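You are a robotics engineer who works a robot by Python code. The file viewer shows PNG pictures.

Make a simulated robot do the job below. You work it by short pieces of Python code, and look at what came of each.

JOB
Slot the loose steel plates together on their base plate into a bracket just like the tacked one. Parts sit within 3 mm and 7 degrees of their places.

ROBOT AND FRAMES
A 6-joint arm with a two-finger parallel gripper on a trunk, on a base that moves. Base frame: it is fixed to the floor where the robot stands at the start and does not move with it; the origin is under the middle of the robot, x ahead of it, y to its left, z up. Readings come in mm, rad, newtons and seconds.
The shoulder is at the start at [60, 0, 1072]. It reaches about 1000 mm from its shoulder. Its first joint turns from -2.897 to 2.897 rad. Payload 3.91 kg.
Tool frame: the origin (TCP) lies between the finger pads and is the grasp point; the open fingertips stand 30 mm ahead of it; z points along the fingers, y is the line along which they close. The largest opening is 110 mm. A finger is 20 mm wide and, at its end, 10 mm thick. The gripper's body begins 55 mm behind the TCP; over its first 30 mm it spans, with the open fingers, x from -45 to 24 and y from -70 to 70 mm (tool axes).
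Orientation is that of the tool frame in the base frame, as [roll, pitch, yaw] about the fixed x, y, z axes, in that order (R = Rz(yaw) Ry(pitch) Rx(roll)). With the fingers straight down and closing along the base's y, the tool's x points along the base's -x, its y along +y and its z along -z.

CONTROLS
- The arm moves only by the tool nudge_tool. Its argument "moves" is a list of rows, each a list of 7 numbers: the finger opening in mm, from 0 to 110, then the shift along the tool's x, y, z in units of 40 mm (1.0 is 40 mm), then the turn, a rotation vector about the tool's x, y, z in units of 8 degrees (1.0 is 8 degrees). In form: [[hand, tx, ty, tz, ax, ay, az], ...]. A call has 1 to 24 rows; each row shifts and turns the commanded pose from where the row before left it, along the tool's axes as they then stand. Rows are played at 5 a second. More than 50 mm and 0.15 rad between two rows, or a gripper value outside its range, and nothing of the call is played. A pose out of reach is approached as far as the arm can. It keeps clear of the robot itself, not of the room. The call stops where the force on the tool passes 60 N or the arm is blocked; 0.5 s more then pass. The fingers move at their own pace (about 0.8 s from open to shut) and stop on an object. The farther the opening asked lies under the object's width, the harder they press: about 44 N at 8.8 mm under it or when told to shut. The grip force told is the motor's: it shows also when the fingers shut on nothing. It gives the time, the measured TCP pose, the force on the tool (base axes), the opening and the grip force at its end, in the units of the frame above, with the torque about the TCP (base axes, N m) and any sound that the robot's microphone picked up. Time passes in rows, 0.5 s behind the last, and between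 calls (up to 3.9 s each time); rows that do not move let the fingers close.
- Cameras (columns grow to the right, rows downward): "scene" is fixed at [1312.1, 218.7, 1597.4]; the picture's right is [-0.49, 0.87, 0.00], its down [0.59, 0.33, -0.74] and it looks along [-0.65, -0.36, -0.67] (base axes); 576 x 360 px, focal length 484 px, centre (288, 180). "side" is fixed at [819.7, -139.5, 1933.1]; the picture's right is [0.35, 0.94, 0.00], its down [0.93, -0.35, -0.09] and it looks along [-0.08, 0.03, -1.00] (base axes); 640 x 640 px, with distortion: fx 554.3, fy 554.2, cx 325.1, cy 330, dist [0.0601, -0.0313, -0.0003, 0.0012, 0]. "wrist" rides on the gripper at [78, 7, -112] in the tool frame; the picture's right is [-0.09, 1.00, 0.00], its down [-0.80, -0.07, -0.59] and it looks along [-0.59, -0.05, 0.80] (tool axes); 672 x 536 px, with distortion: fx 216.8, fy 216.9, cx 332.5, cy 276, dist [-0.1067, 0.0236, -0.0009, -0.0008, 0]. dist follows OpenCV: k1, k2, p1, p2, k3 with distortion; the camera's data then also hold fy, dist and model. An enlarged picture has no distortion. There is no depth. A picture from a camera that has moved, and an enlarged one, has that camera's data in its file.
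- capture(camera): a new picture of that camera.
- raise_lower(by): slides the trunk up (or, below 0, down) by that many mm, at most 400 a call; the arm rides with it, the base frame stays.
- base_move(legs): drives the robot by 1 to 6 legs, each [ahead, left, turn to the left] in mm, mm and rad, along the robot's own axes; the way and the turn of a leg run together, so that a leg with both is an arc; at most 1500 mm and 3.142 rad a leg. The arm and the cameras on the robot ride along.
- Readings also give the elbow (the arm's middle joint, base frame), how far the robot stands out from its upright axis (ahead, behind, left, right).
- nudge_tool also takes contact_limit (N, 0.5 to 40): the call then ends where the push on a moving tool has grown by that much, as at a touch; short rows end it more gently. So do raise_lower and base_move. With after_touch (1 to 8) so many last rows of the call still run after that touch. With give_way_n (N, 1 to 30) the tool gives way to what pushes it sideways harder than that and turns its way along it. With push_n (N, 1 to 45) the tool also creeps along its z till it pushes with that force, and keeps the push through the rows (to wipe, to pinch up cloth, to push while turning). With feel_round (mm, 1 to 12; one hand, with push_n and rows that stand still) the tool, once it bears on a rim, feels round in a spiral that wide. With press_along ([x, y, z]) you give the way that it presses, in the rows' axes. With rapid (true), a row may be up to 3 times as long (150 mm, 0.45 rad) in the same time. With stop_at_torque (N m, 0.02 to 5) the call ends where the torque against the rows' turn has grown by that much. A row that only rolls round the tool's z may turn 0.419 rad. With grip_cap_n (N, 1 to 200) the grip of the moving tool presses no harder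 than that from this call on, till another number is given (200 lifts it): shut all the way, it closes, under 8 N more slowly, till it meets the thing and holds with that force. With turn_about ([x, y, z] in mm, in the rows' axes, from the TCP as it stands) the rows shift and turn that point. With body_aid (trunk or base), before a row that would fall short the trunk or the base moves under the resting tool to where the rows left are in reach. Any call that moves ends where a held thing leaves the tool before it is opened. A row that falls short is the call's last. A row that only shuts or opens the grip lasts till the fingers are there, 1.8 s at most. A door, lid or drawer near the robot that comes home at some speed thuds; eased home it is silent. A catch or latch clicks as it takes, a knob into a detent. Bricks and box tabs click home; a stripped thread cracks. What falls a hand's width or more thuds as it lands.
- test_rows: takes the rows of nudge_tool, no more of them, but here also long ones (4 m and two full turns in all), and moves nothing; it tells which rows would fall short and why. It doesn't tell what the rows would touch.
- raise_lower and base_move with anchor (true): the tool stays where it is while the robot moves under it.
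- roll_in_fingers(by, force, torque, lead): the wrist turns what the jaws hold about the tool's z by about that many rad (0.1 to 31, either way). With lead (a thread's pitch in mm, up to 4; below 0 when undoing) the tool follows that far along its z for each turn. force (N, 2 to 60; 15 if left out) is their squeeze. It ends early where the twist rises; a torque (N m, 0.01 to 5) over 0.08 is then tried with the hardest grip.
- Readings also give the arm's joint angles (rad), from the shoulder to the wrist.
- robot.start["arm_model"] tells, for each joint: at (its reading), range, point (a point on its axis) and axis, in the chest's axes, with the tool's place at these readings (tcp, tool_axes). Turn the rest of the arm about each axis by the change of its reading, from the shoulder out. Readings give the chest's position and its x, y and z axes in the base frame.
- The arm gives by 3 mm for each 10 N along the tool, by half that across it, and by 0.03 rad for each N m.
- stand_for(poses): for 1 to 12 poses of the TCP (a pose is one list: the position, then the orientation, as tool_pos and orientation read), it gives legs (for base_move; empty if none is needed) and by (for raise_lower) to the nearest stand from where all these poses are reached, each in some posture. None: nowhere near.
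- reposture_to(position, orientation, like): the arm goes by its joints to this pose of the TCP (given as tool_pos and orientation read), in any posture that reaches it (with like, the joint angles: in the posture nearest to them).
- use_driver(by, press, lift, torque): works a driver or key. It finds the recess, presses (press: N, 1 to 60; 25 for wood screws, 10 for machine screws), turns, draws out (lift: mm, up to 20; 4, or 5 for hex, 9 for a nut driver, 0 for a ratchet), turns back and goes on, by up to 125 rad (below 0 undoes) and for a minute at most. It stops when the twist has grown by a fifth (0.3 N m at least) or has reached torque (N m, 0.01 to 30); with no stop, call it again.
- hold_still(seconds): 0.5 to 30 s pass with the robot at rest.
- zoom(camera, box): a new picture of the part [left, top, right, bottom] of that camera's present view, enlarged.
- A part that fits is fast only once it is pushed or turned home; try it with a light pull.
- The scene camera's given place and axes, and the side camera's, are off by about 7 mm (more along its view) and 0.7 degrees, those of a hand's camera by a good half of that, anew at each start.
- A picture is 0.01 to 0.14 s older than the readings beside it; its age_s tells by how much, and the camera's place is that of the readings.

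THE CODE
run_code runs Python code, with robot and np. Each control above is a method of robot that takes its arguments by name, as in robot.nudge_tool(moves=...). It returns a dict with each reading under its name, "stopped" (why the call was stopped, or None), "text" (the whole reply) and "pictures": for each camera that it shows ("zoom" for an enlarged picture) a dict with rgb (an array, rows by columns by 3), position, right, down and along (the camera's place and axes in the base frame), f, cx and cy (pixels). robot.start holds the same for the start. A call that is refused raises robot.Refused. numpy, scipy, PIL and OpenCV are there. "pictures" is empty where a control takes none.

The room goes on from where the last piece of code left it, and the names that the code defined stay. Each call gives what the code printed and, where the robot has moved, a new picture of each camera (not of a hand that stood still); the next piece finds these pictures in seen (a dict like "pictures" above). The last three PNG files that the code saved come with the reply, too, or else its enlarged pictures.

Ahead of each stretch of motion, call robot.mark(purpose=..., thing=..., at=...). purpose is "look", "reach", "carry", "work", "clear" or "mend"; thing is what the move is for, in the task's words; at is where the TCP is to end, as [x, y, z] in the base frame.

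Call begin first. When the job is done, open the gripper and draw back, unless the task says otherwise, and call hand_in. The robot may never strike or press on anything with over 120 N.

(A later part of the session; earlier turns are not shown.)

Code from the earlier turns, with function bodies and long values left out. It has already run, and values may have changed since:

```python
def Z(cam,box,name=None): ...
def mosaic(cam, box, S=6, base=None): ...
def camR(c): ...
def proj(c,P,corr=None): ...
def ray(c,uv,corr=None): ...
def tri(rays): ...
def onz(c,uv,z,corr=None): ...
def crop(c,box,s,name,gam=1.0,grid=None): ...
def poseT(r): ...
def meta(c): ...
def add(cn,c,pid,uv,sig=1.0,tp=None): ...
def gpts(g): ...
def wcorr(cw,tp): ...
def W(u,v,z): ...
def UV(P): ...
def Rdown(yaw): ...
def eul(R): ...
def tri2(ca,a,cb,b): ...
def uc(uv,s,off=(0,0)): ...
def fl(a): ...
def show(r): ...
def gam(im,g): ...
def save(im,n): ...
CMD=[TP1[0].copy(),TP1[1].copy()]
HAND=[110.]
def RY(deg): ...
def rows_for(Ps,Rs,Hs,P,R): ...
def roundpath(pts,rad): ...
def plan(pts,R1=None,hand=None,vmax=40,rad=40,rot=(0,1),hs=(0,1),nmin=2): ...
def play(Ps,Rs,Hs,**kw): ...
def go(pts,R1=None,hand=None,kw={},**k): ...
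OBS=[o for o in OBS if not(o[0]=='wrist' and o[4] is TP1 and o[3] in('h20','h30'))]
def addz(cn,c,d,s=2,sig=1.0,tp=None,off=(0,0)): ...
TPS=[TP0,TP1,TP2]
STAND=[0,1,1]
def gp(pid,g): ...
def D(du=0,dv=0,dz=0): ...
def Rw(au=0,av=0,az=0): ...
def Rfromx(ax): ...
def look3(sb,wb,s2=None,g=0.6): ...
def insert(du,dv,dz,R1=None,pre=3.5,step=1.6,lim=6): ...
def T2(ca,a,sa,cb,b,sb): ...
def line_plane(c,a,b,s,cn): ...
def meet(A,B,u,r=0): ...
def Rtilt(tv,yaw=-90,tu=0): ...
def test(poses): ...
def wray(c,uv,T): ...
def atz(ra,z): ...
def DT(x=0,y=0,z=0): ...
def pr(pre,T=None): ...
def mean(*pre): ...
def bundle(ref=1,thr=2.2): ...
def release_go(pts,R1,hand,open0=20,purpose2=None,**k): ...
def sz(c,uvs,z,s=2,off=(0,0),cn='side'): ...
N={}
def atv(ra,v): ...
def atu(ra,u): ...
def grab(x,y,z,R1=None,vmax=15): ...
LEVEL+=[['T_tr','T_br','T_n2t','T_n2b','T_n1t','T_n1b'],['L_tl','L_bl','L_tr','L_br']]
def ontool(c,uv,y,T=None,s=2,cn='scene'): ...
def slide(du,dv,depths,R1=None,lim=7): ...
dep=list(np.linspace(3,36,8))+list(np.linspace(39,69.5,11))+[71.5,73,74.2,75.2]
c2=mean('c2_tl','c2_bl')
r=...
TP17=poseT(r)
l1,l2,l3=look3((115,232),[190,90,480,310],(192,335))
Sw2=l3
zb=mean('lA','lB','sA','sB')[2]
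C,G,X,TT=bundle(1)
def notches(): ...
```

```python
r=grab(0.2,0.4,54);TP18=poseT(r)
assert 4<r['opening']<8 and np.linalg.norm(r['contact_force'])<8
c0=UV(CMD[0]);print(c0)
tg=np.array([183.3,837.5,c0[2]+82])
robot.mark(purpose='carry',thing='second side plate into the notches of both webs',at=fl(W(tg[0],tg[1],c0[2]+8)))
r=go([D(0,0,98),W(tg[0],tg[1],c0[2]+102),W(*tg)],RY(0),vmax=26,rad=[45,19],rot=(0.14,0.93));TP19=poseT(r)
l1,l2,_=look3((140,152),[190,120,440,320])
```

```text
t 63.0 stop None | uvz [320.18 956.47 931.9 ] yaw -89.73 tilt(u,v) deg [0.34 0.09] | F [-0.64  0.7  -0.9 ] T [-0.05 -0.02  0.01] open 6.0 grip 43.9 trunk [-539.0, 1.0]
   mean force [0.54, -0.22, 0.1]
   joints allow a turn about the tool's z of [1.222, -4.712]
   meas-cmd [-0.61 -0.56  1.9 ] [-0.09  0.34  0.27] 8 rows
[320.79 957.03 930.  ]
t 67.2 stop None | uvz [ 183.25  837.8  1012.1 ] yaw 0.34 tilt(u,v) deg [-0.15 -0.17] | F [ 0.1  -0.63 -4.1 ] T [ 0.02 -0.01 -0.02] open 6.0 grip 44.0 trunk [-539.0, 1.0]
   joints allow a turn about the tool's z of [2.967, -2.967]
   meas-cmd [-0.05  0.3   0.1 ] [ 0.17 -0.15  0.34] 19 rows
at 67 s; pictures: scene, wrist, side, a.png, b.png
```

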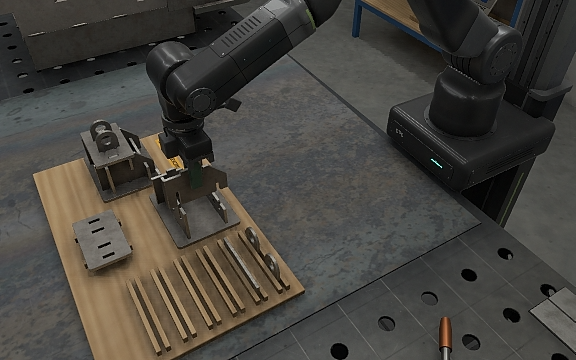

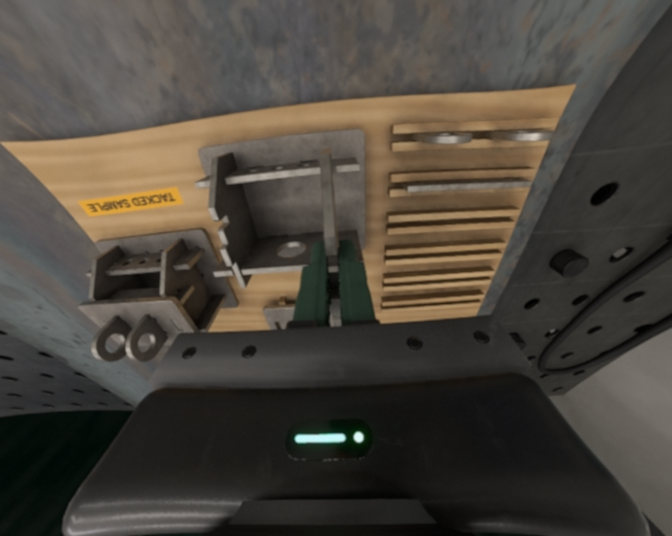

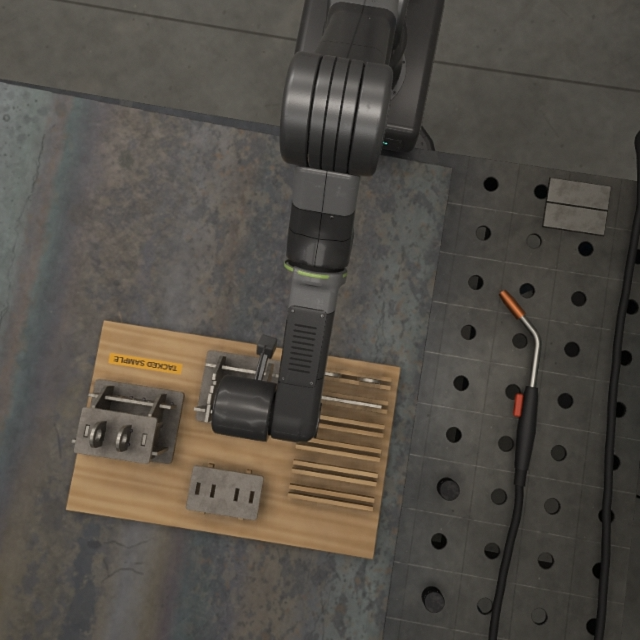

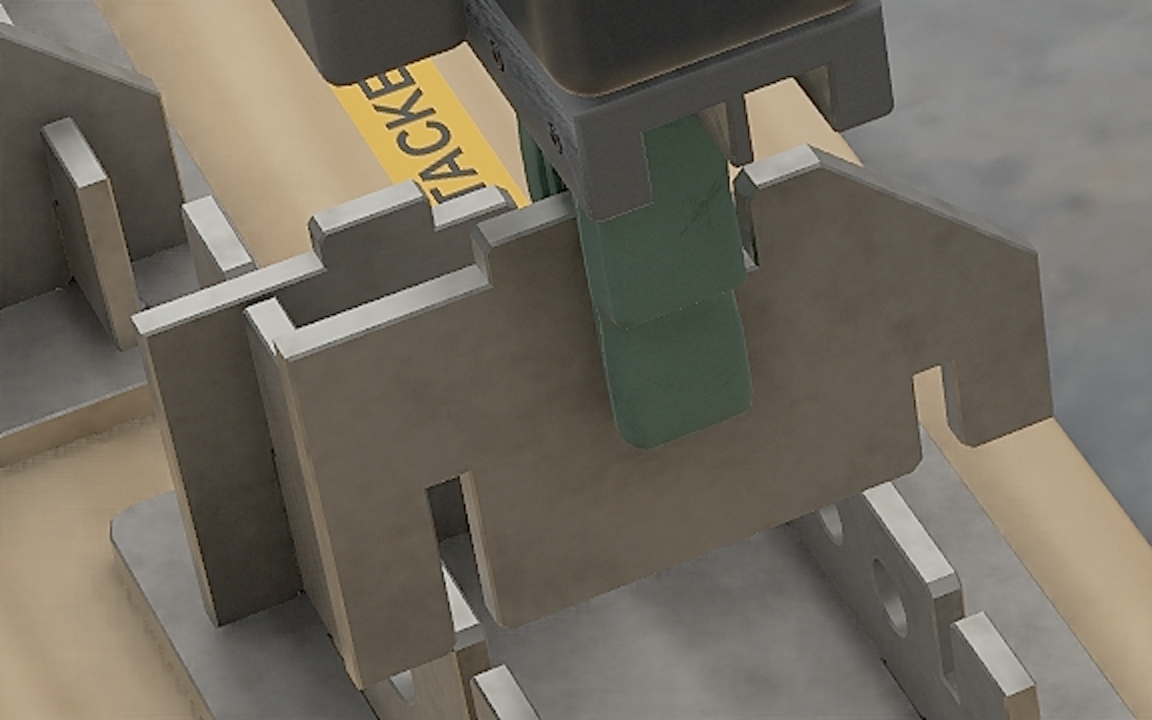

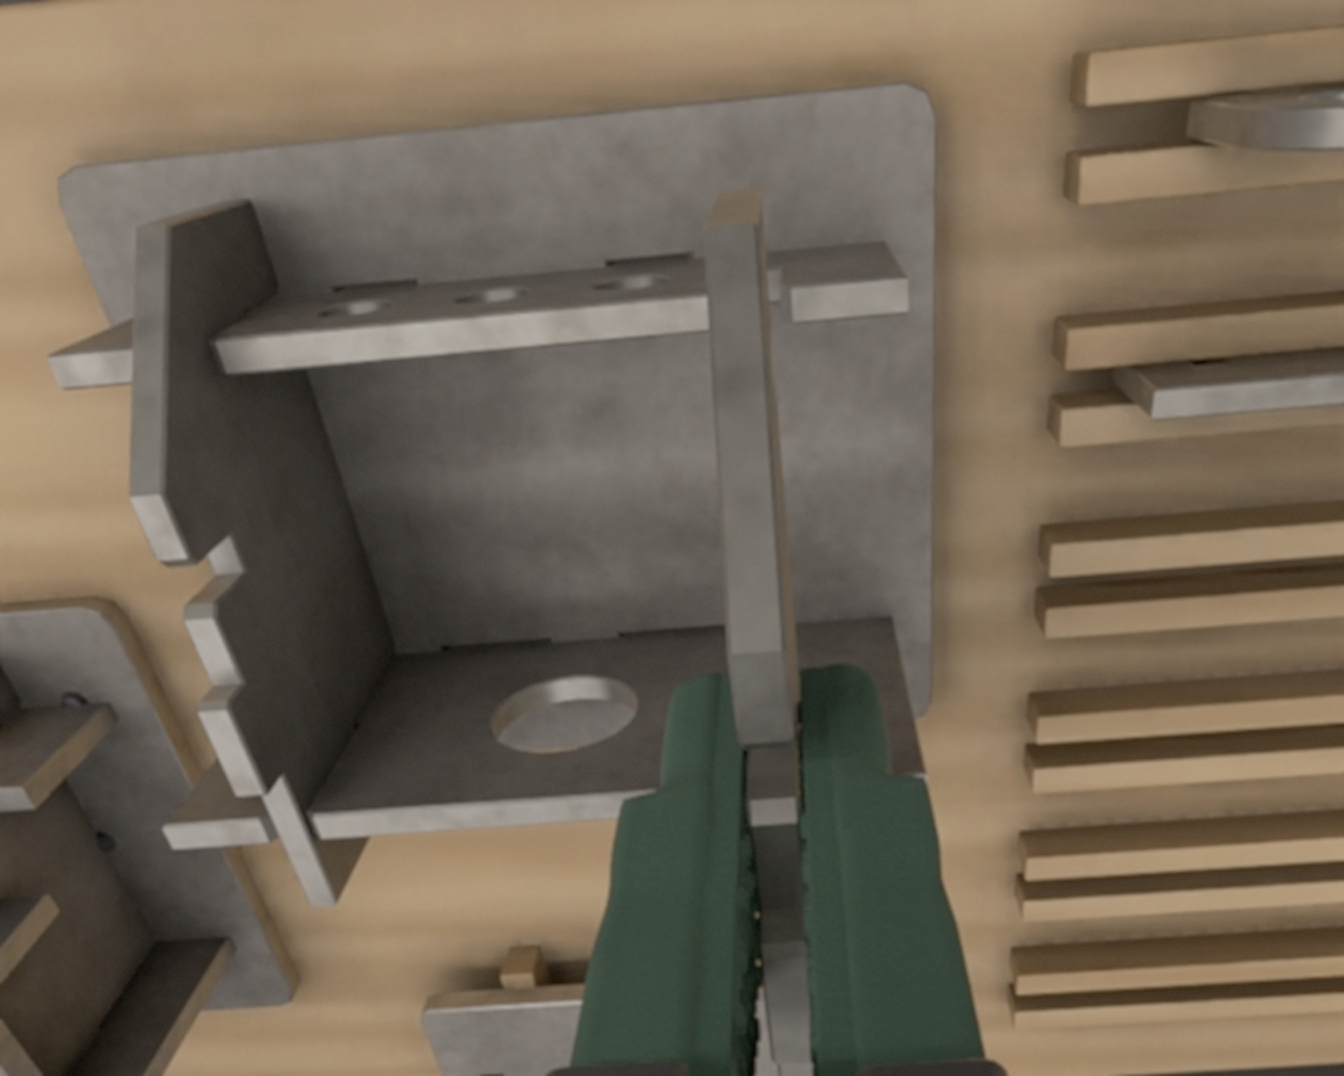

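```python
addz('scene',l1,{'gC':(498,57),'gD':(556,138)},tp=TP19,sig=1.5)
addz('scene',l1,{'m_a':(821,163),'m_a2':(806,144),'m_b':(1038,254),'m_c':(1054,416),'L2_tr':(1034,684),'L2_br':(1005,695),'L2_n2t':(952,572),'L2_n2b':(925,583),'T2_n1t':(275,298),'T2_n1b':(248,307)})
addz('wrist',l2,{'m_a':(782,651),'m_a2':(731,656),'m_b':(755,223),'m_c':(760,190),'L2_tl':(50,355),'L2_bl':(62,388),'L2_tr':(906,278),'L2_br':(906,312),'T2_tr':(924,773),'T2_n1t':(312,813),'T2_n1b':(321,837),'bc3':(59,179),'bc1':(927,92),'tie_tl':(1154,389),'tie_bl':(1151,418)},tp=TP19)
TPS.append(TP19);STAND.append(2)
C,G,X,TT=bundle(1);pr('m_')
P,R=TT[-1];print(UV(P),np.degrees(UV(R.T)));notches()
for uv in((288,361),(361,689),(426,487),(472,470),(912,376),(953,360),(1054,416)): print(uv,*ontool(l1,uv,2.8))
```

```text
wrist wl_bl 1 [2.63 1.9 ]; wrist gt+-6 3 [ 2.65 -0.54]; 
cost 96.74405432803613 587
vis-read [-0.07  0.11  0.54] [-0.13  0.13 -0.11] vis-cmd [-0.12  0.41  0.64]
m_a [ 185.68  808.34 1016.85] [29.56  2.62 -4.19]
m_a2 [ 180.48  808.46 1016.89] [29.47 -2.59 -4.23]
m_b [185.64 774.49 982.44] [63.39  2.72 30.24]
m_c [185.88 774.74 947.23] [63.12  2.97 65.45]
[ 183.18  837.91 1012.64] [[ -0.23 -57.3    0.04]
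 [ 57.3   -0.23  -0.02]
 [ -0.02  -0.04 -57.3 ]]
L2 [183.75 794.84 913.85] tool [43.    0.78 98.82]
T2 [183.79 874.96 943.85] tool [-37.1    0.49  68.77]
(288, 361) [-56.12   2.8   -4.39] [ 186.2   894.02 1016.99]
(361, 689) [-56.45   2.8   65.  ] [186.18 894.31 947.61]
(426, 487) [-40.03   2.8   29.59] [186.13 877.91 983.02]
(472, 470) [-32.59   2.8   29.73] [186.1  870.47 982.88]
(912, 376) [39.72  2.8  45.26] [185.8  798.15 967.41]
(953, 360) [46.93  2.8  45.27] [185.78 790.94 967.41]
(1054, 416) [63.12  2.8  65.59] [185.7  774.74 947.1 ]
at 67 s; pictures: none, as the robot has not moved
```

```python
dep=list(np.linspace(3,36,8))+list(np.linspace(39,69,11))+[70.8,72.2,73.4,74.4]
r=slide(0.3,0.55,dep,Rw(0.2,0,-0.2)@CMD[1]);TP20=poseT(r)
l1,l2,_=look3((148,185),[190,120,440,320])
```

```text
t 72.2 stop None | uvz [182.61 836.67 939.8 ] yaw 0.34 tilt(u,v) deg [-0.15 -0.23] | F [-1.06  3.01  2.  ] T [ 0.21 -0.    0.02] open 6.0 grip 44.0 trunk [-539.0, 1.0]
   joints allow a turn about the tool's z of [2.967, -2.967]
   meas-cmd [-0.99 -1.38  2.2 ] [ 0.03 -0.15  0.54] 23 rows
at 72 s; pictures: scene, wrist, side, a.png, b.png
```

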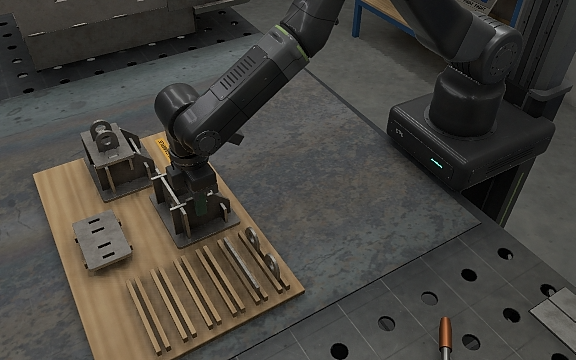

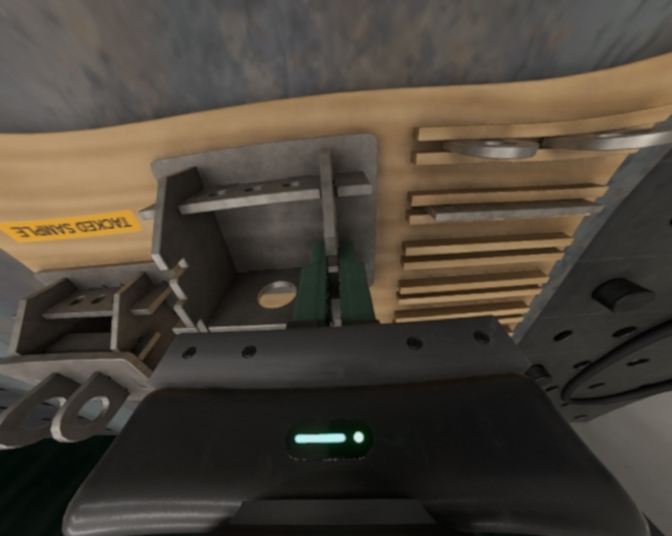

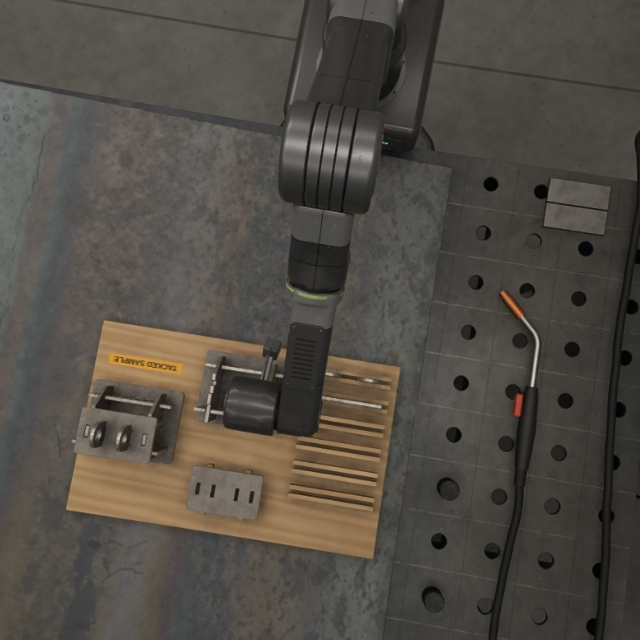

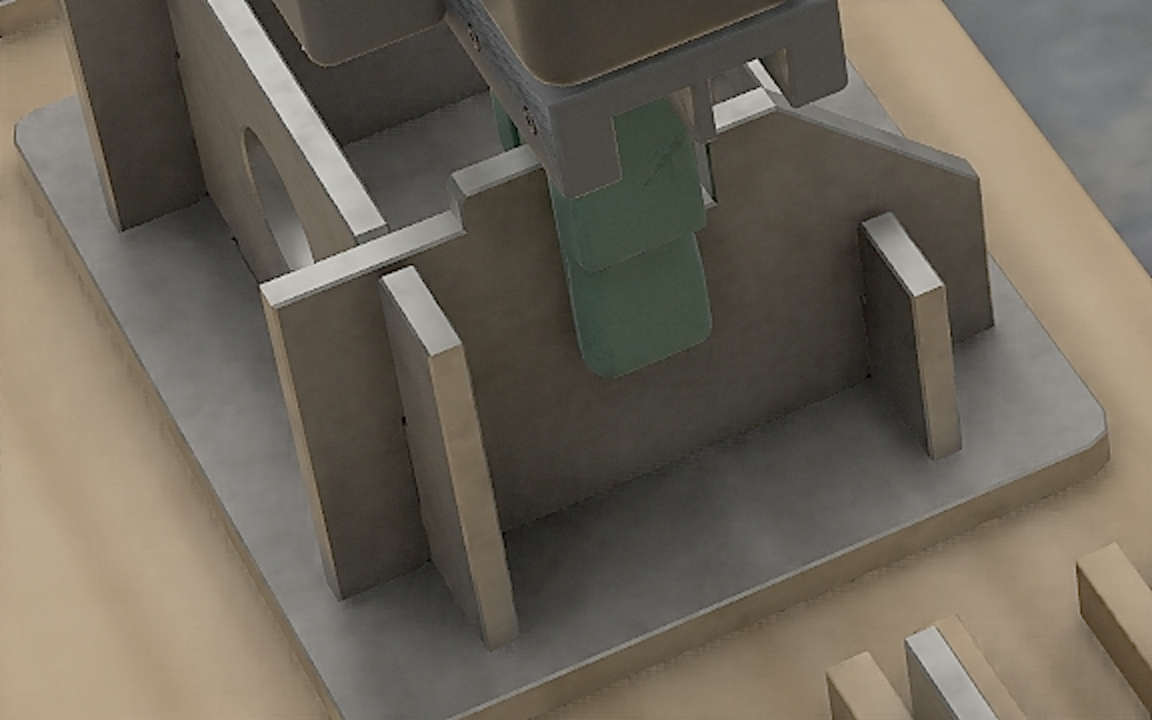

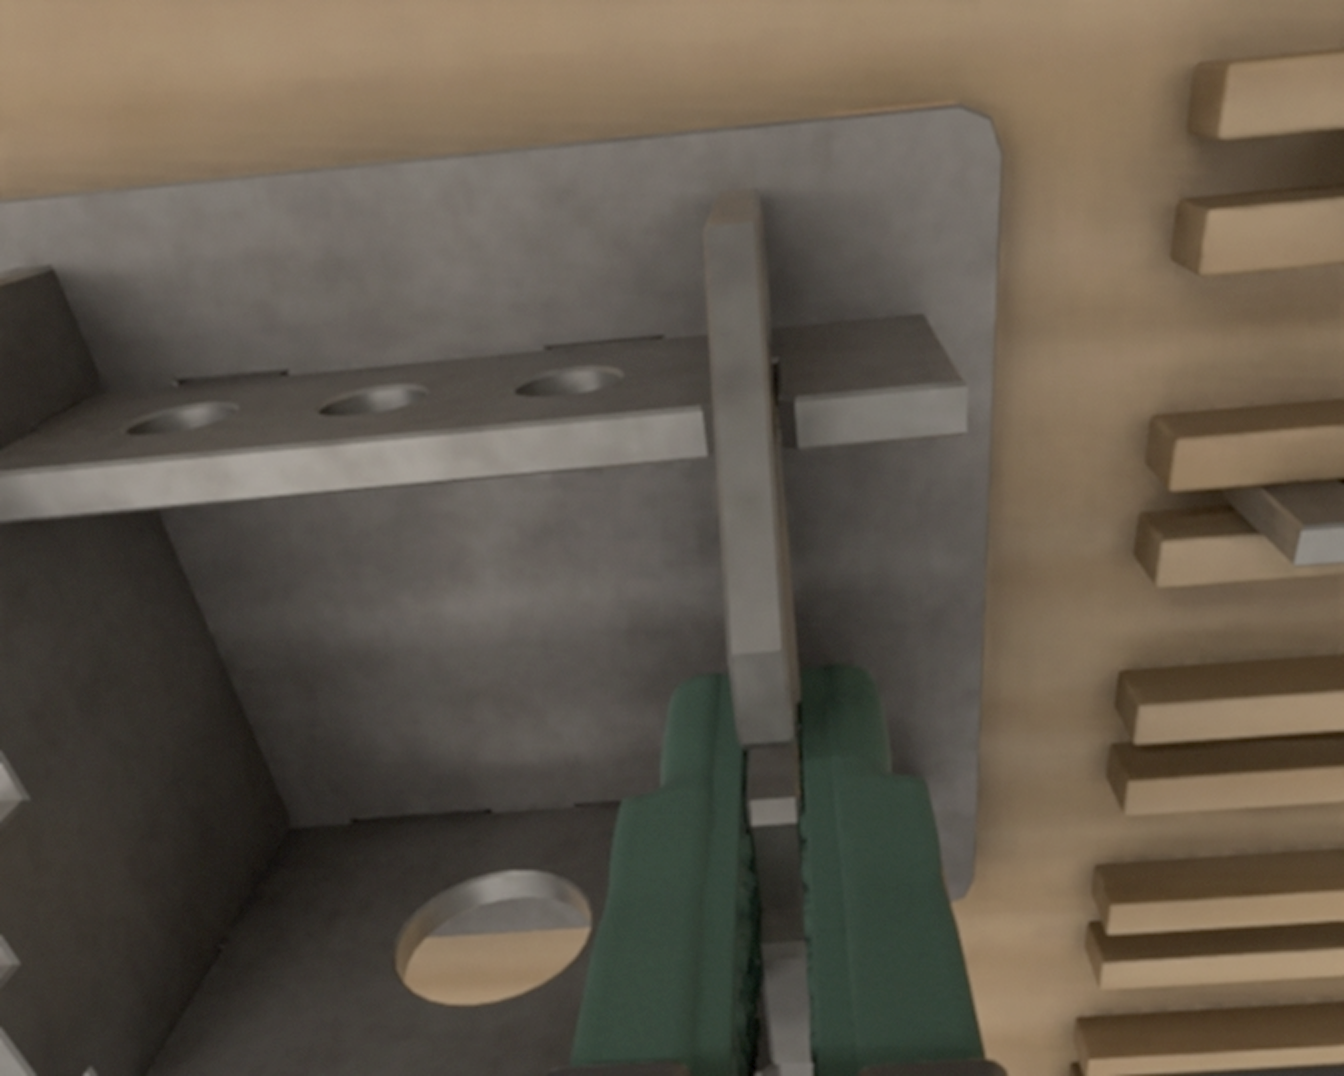

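```python
ti=mean('tie');print(ti)
robot.mark(purpose='reach',thing='cross bar',at=fl(W(ti[0],ti[1],ti[2]+15)))
r=release_go([D(0,0,72),W(ti[0]-0.6,ti[1],995),W(ti[0]-0.6,ti[1],937)],RY(-90),20,20,vmax=36,rad=[22,50],rot=(0.22,0.97));TP21=poseT(r)
l1,l2,l3=look3((185,218),[190,90,480,320],(192,335))
crop(l3,[0,0,640,640],2,'c.png',0.8)
```

```text
[324.54 821.8  895.57]
t 77.8 stop None | uvz [325.43 821.29 937.6 ] yaw -89.61 tilt(u,v) deg [-0.17  0.15] | F [ 0.5  -0.74 -0.1 ] T [-0.04  0.06  0.  ] open 19.7 grip 0.0 trunk [-539.0, 1.0]
   joints allow a turn about the tool's z of [1.222, -4.712]
   meas-cmd [ 1.49 -0.51  0.6 ] [-0.15 -0.17  0.39] 22 rows
at 78 s; pictures: scene, wrist, side, a.png, b.png, c.png
```

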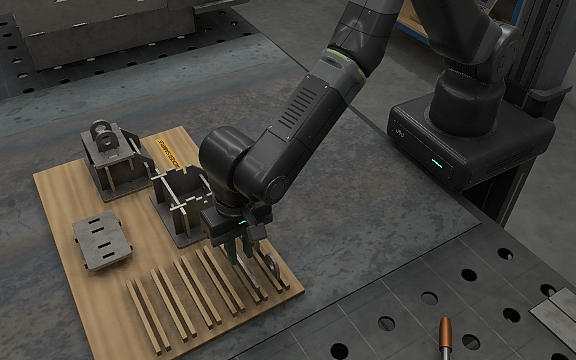

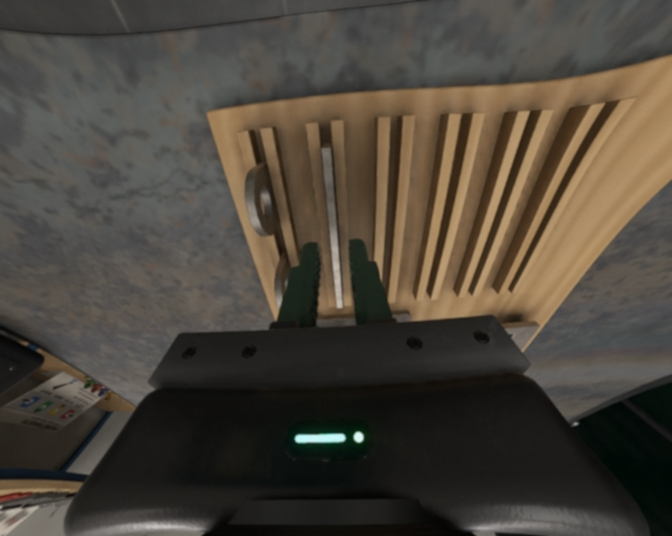

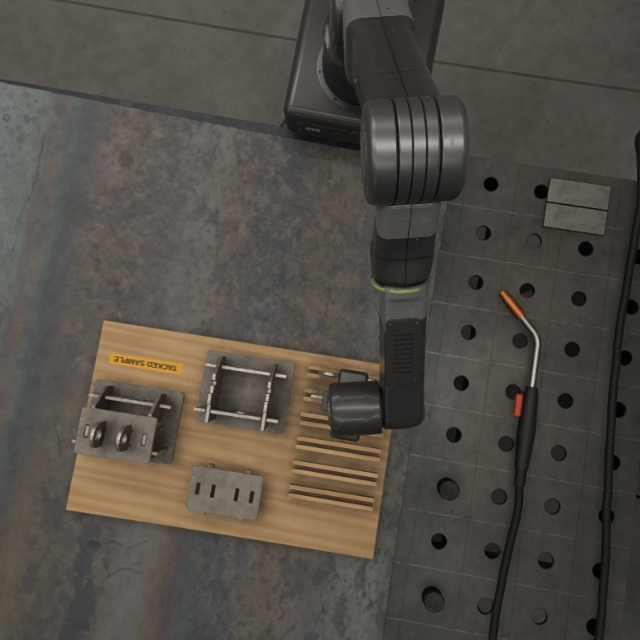

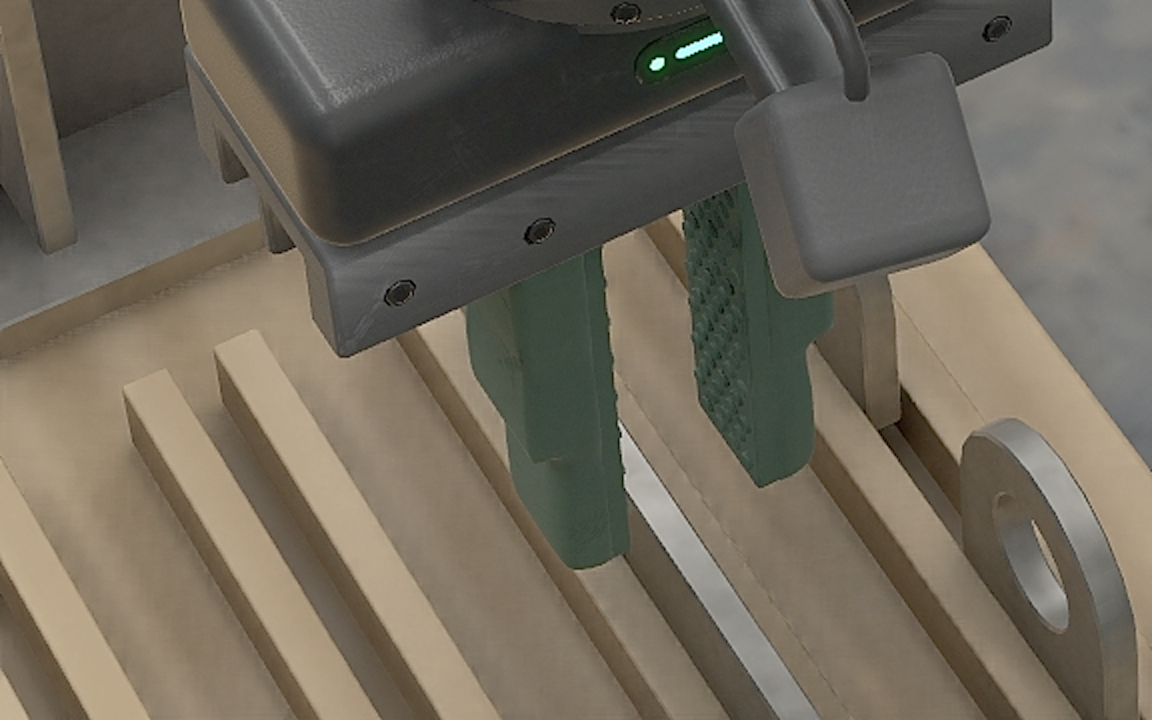

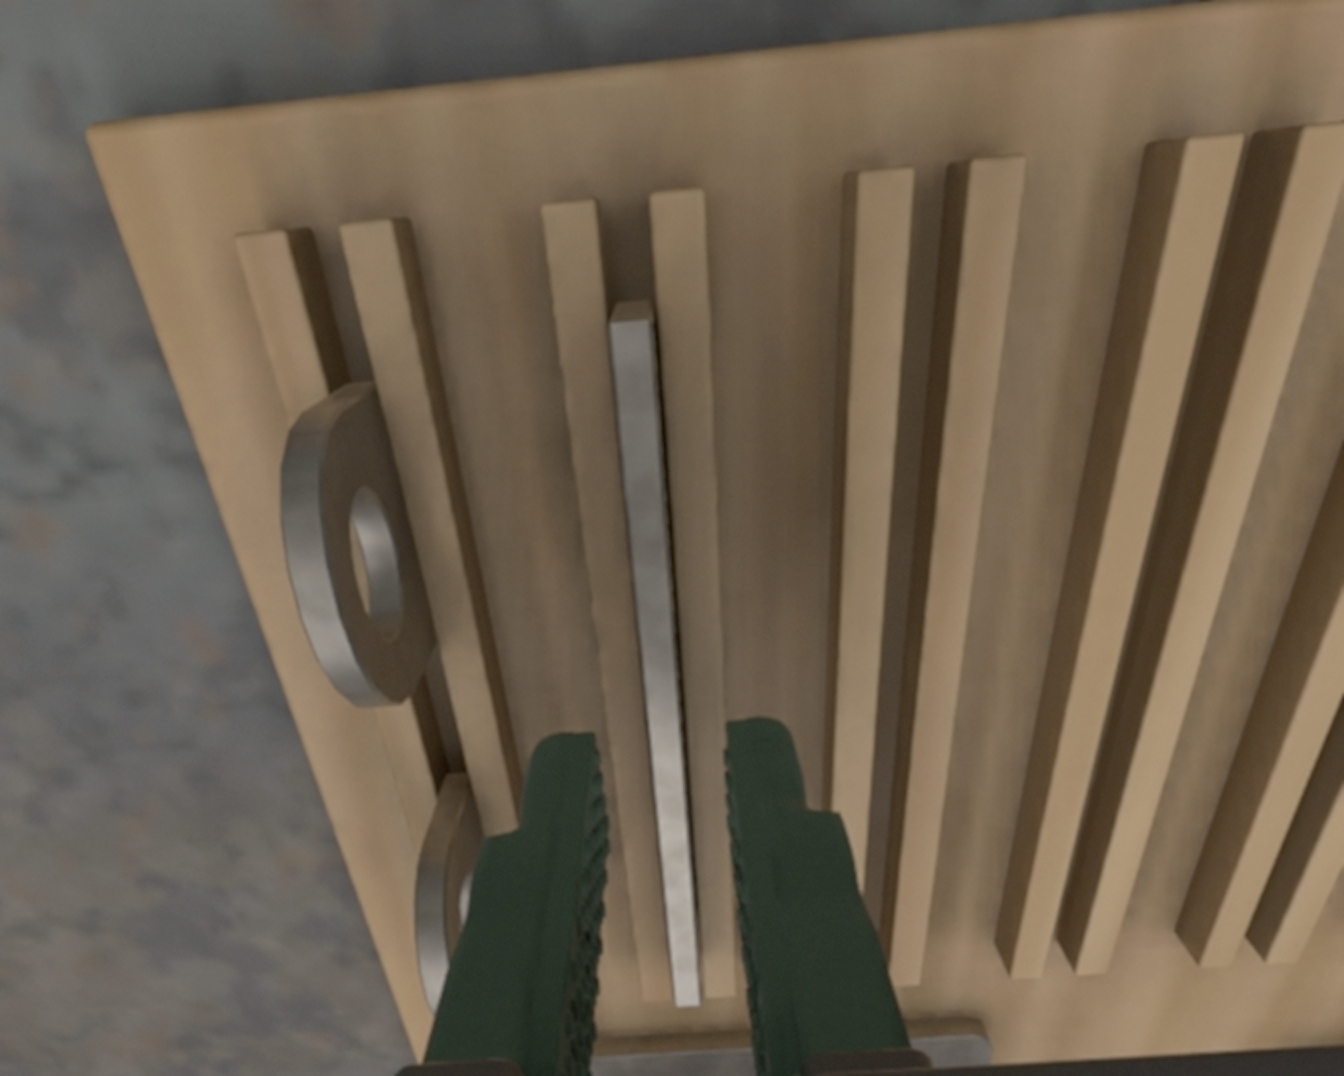

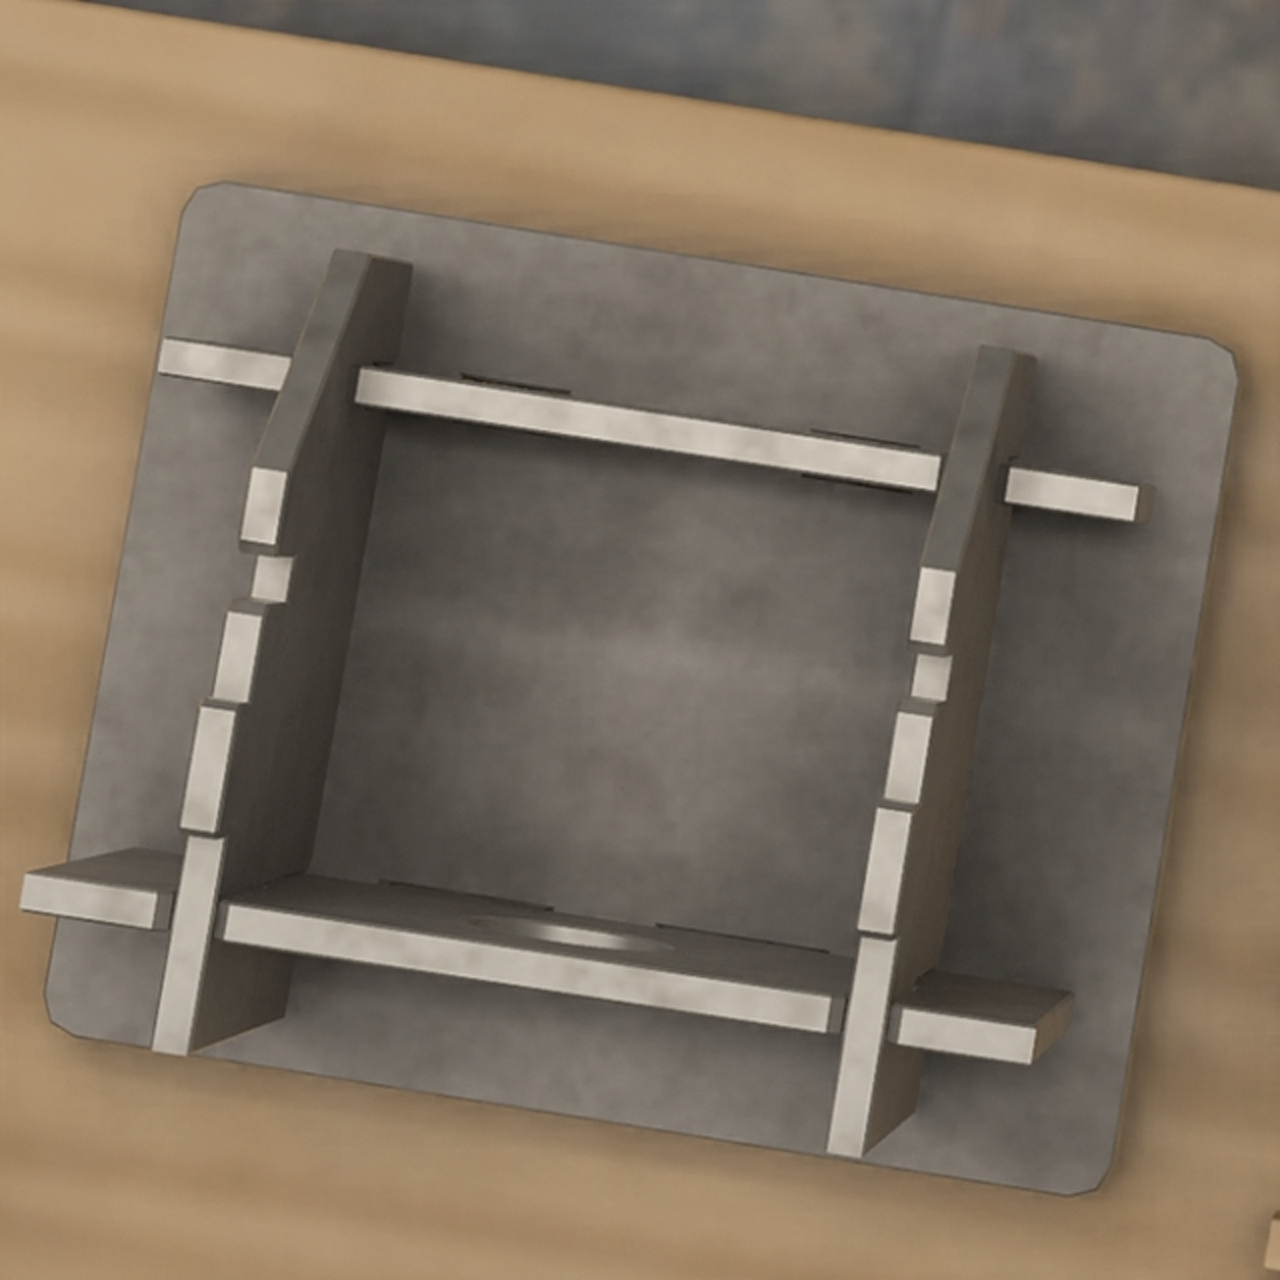

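```python
addz('scene',l1,{'gH':(399.5,293.5),'gG':(539.5,231),'gE':(997.5,29.5),'gt++19.8':(628,552),'gt+-19.8':(760,488)},tp=TP21)
addz('wrist',l2,{'tie_tr':(612,323),'tie_br':(650,319),'tie_tl':(677,1007),'tie_bl':(699,1006),'brd2':(86,130)},tp=TP21)
Sw3=l3
def addtop(c,d,z,grp,s=2):
    addz('side',c,d,s=s)
    for o in OBS[-len(d):]: X[o[3]]=onz(o[1],o[2],z,C['side'])
    grp+=list(d)
GT,GL=LEVEL[-2],LEVEL[-1]
addtop(Sw3,{'A_a1':(253,466),'A_a2':(287,471),'A_n1':(241,540),'A_n2':(275,545),'A_n3':(229,610),'A_n4':(263,616),'A_e1':(153,1049),'A_e2':(187,1055),
 'B_a1':(922,567),'B_a2':(956,572),'B_n1':(910,640),'B_n2':(944,645),'B_n3':(899,710),'B_n4':(933,716),'B_e1':(828,1151),'B_e2':(862,1157),'T3_tr':(1036,1029),'T3_br':(1031,1064),'T3_tl':(26,876),'T3_bl':(20,910)},zb+70,GT)
addtop(Sw3,{'L3_tr':(1139,487),'L3_br':(1134,521),'L3_tl':(164,338),'L3_bl':(159,372)},zb+40,GL)
TPS.append(TP21);STAND.append(2)
C,G,X,TT=bundle(1);pr('tie');print(np.degrees(UV(TT[-1][1].T)))
print(mean('A_n'),mean('B_n'),mean('A_e'),mean('B_e'))
```

```text
wrist wl_bl 1 [2.63 1.89]; wrist gt+-6 3 [ 2.66 -0.49]; 
cost 98.70721488879138 607
vis-read [-0.6   0.14 -0.82] [-0.01  0.16 -0.06] vis-cmd [ 0.89 -0.37 -0.22]
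tie_bl [258.61 824.3  895.8 ] [-66.23   2.39  40.99]
tie_br [390.48 824.57 895.88] [65.63  3.39 40.9 ]
tie_tl [258.7  819.07 895.74] [-66.11  -2.85  41.04]
tie_tr [390.49 819.3  895.78] [65.67 -1.88 40.99]
[[ 57.29  -0.32  -0.01]
 [  0.32  57.29   0.16]
 [ -0.01   0.16 -57.3 ]]
[ 83.76 824.58 943.95] [183.49 823.62 943.95] [ 83.85 894.5  943.95] [183.84 893.61 943.95]
at 78 s; pictures: none, as the robot has not moved
```

```python
r=grab(-0.25,0.26,25.0,vmax=11);TP22=poseT(r)
assert 4<r['opening']<8 and np.linalg.norm(r['contact_force'])<8
k1=Z('wrist',[270,120,400,280])
c0=UV(CMD[0]);print(c0)
tg=np.array([133.6,823.9,c0[2]+82])
robot.mark(purpose='carry',thing='cross bar into the top notches of the side plates',at=fl(W(tg[0],tg[1],c0[2]+48)))
r=go([D(0,0,11)],vmax=8)
k3=Z('wrist',[270,120,400,280])
save(gam(np.hstack([k['rgb'][:,200:440] for k in(k1,k3)]),0.7),'a.png')
```

```text
t 79.6 stop None | uvz [324.06 822.52 912.8 ] yaw -89.73 tilt(u,v) deg [-0.17  0.15] | F [-0.01 -0.22  0.7 ] T [-0.04 -0.   -0.05] open 5.4 grip 43.5 trunk [-539.0, 1.0]
   mean force [-0.11, -0.03, -0.1]
   joints allow a turn about the tool's z of [1.222, -4.712]
   meas-cmd [0.37 0.46 0.8 ] [-0.15 -0.17  0.27] 6 rows
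[323.69 822.06 912.  ]
t 80.5 stop None | uvz [322.55 821.08 921.8 ] yaw -89.61 tilt(u,v) deg [-0.17  0.15] | F [-0.56  0.43 -2.1 ] T [-0.01  0.    0.01] open 5.4 grip 43.3 trunk [-539.0, 1.0]
   joints allow a turn about the tool's z of [1.222, -4.712]
   meas-cmd [-1.13 -0.99 -1.2 ] [-0.15 -0.17  0.39] 2 rows
at 80 s; pictures: scene, wrist, side, a.png
```

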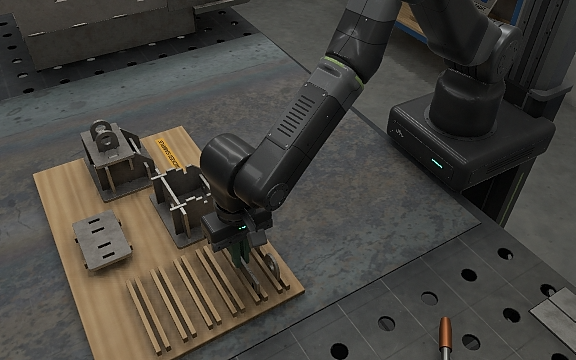

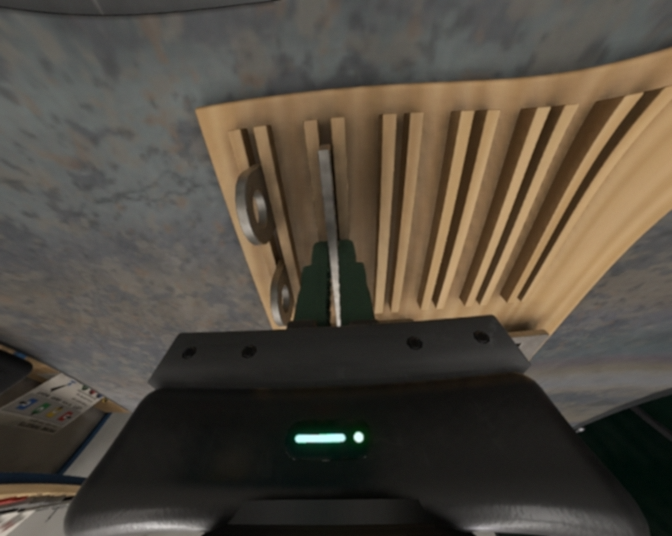

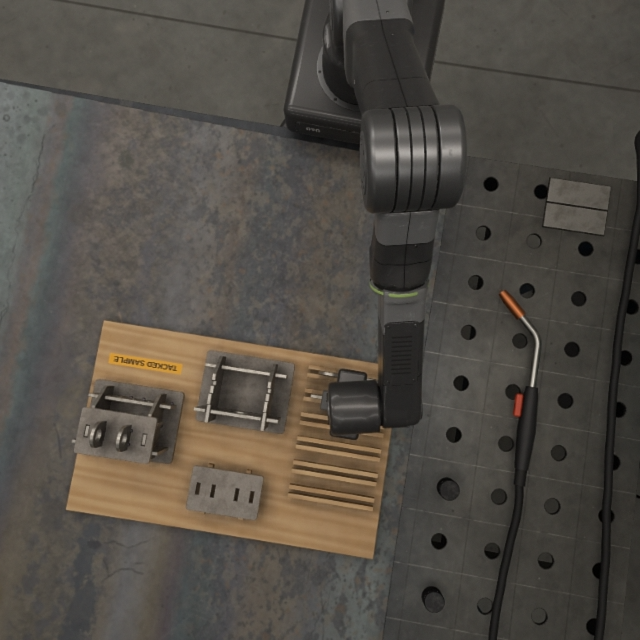

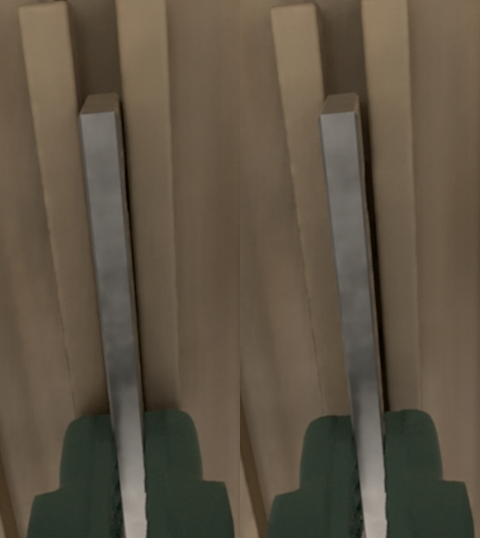

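```python
r=go([W(c0[0],c0[1],c0[2]+98),W(tg[0],tg[1],c0[2]+98),W(*tg)],RY(-89.8),vmax=24,rad=[45,15]);TP23=poseT(r)
l1,l2,_=look3((145,143),[220,90,470,320])
```

```text
t 84.6 stop None | uvz [133.62 824.39 993.3 ] yaw -89.61 tilt(u,v) deg [-0.17  0.04] | F [ 0.1   0.17 -0.4 ] T [-0.01  0.03  0.01] open 5.4 grip 44.2 trunk [-539.0, 1.0]
   joints allow a turn about the tool's z of [1.396, -4.363]
   meas-cmd [ 0.02  0.49 -0.7 ] [-0.03 -0.17  0.19] 16 rows
at 85 s; pictures: scene, wrist, side, a.png, b.png
```

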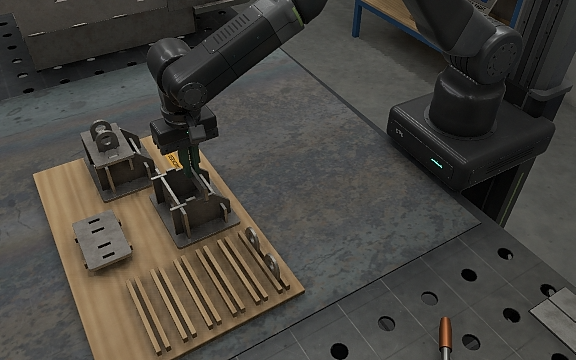

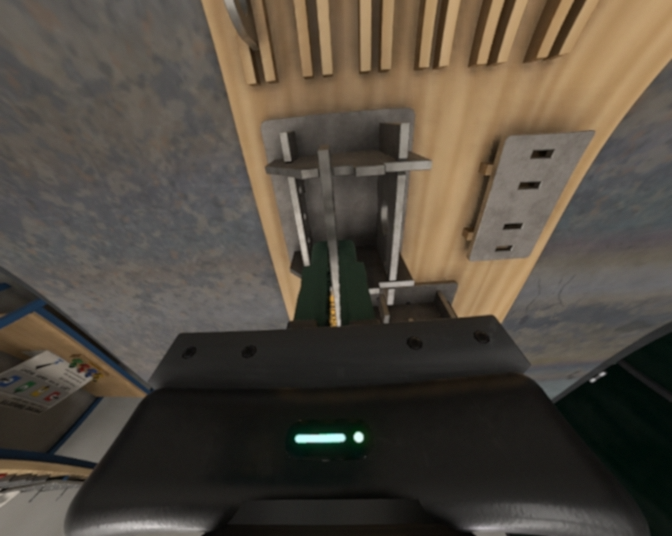

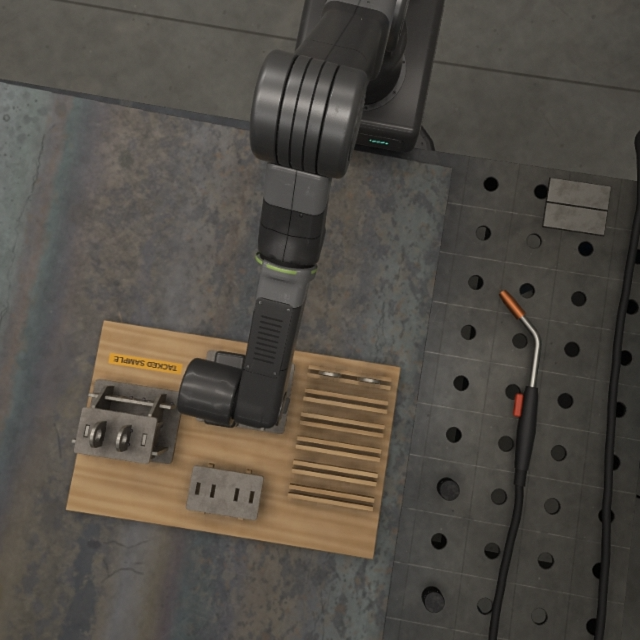

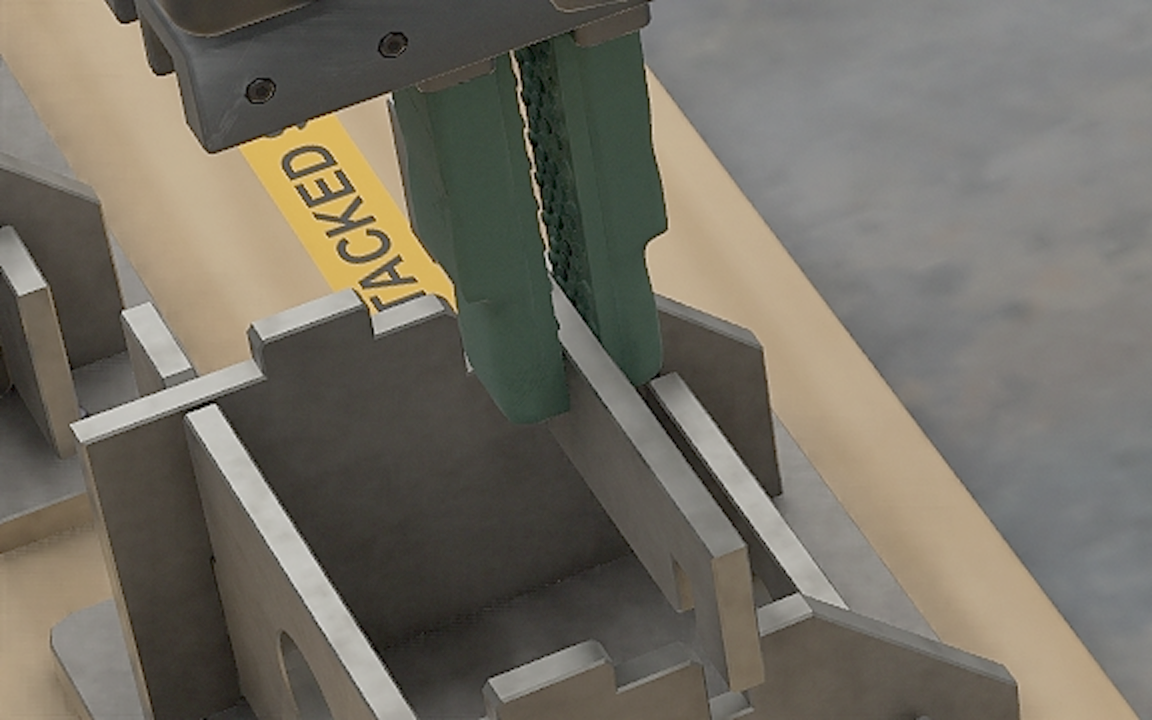

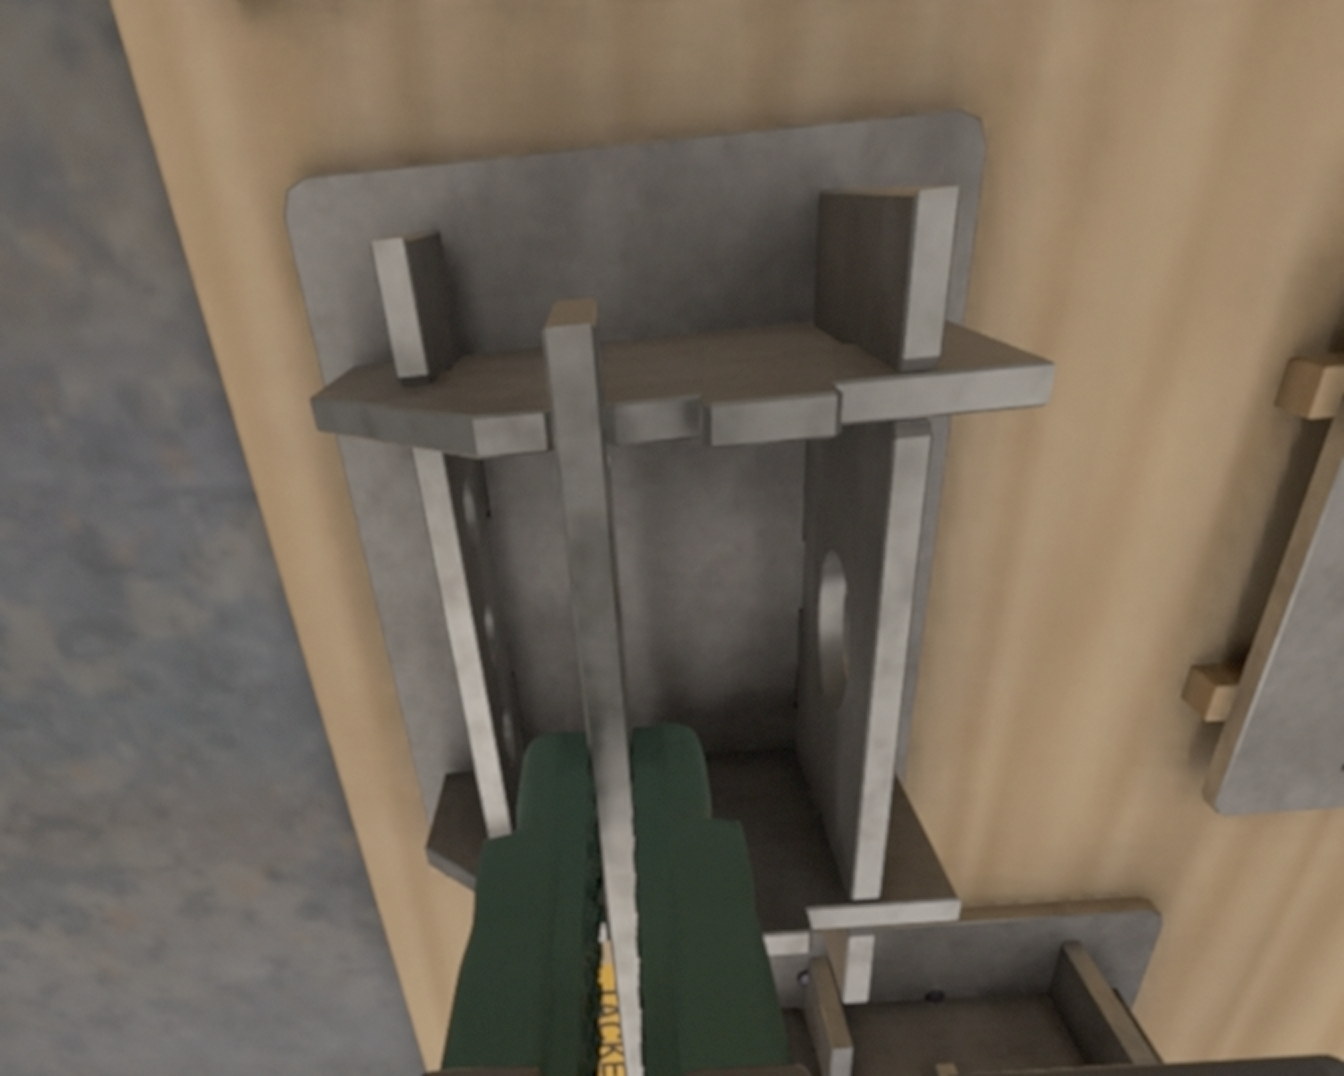

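```python
addz('scene',l1,{'gH':(260.5,90.5),'gG':(393,45)},tp=TP23)
addz('scene',l1,{'x_tr':(746,546),'x_br':(715,558),'x_tb':(765,681),'x_bb':(733,693),'A_e1':(70,424),'A_e2':(80,441),'B_a1':(798,592),'B_a2':(812,612),'T3_tl':(149,302),'T3_bl':(122,311)})
addz('wrist',l2,{'x_tr':(547,326),'x_br':(589,322),'x_tb':(559,302),'x_bb':(596,298),'B_a1':(479,455),'B_a2':(473,420),'B_e1':(1047,402),'B_e2':(1053,364),'A_e1':(957,919),'A_e2':(960,901),'T3_tr':(921,189),'T3_br':(958,185),'L3_tr':(372,241),'L3_br':(402,238),'bc1':(288,192),'bc2':(980,120)},tp=TP23)
TPS.append(TP23);STAND.append(2)
C,G,X,TT=bundle(1);pr('x_');P,R=TT[-1];print(UV(P),np.degrees(UV(R.T)))
for k in('A_n','B_n'): print(mean(k),R.T@(W(*mean(k))-P))
```

```text
wrist wl_bl 1 [2.63 1.89]; wrist gt+-6 3 [ 2.65 -0.48]; 
cost 102.43412156999099 651
vis-read [-0.29  0.52  0.65] [-0.11  0.08 -0.06] vis-cmd [-0.27  1.   -0.05]
x_bb [200.32 827.58 948.09] [67.05  2.94 45.77]
x_br [200.44 827.08 977.51] [67.13  2.52 16.34]
x_tb [200.3  822.31 947.97] [67.06 -2.33 45.87]
x_tr [200.5  822.22 977.65] [67.21 -2.34 16.19]
[133.33 824.9  993.95] [[ 57.29  -0.33  -0.09]
 [  0.33  57.29   0.15]
 [ -0.09   0.15 -57.3 ]]
[ 83.81 824.56 944.03] [-49.43  -0.76  50.  ]
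[183.53 823.6  944.03] [50.29 -1.14 49.84]
at 85 s; pictures: none, as the robot has not moved
```

```python
dep=list(np.linspace(2,16,5))+list(np.linspace(18.5,30.5,6))+[32,33.2,34.3]
r=slide(-0.7,-0.9,dep,Rw(0,0,0.2)@CMD[1],lim=6);TP24=poseT(r)
l1,l2,_=look3((145,155),[220,90,470,320])
```

```text
t 87.7 stop None | uvz [132.92 822.94 960.5 ] yaw -89.61 tilt(u,v) deg [-0.17  0.15] | F [-2.66  2.2   1.2 ] T [-0.02  0.    0.03] open 5.4 grip 44.5 trunk [-539.0, 1.0]
   joints allow a turn about the tool's z of [1.396, -4.363]
   meas-cmd [ 0.02 -0.06  0.8 ] [-0.15 -0.17 -0.01] 14 rows
at 88 s; pictures: scene, wrist, side, a.png, b.png
```

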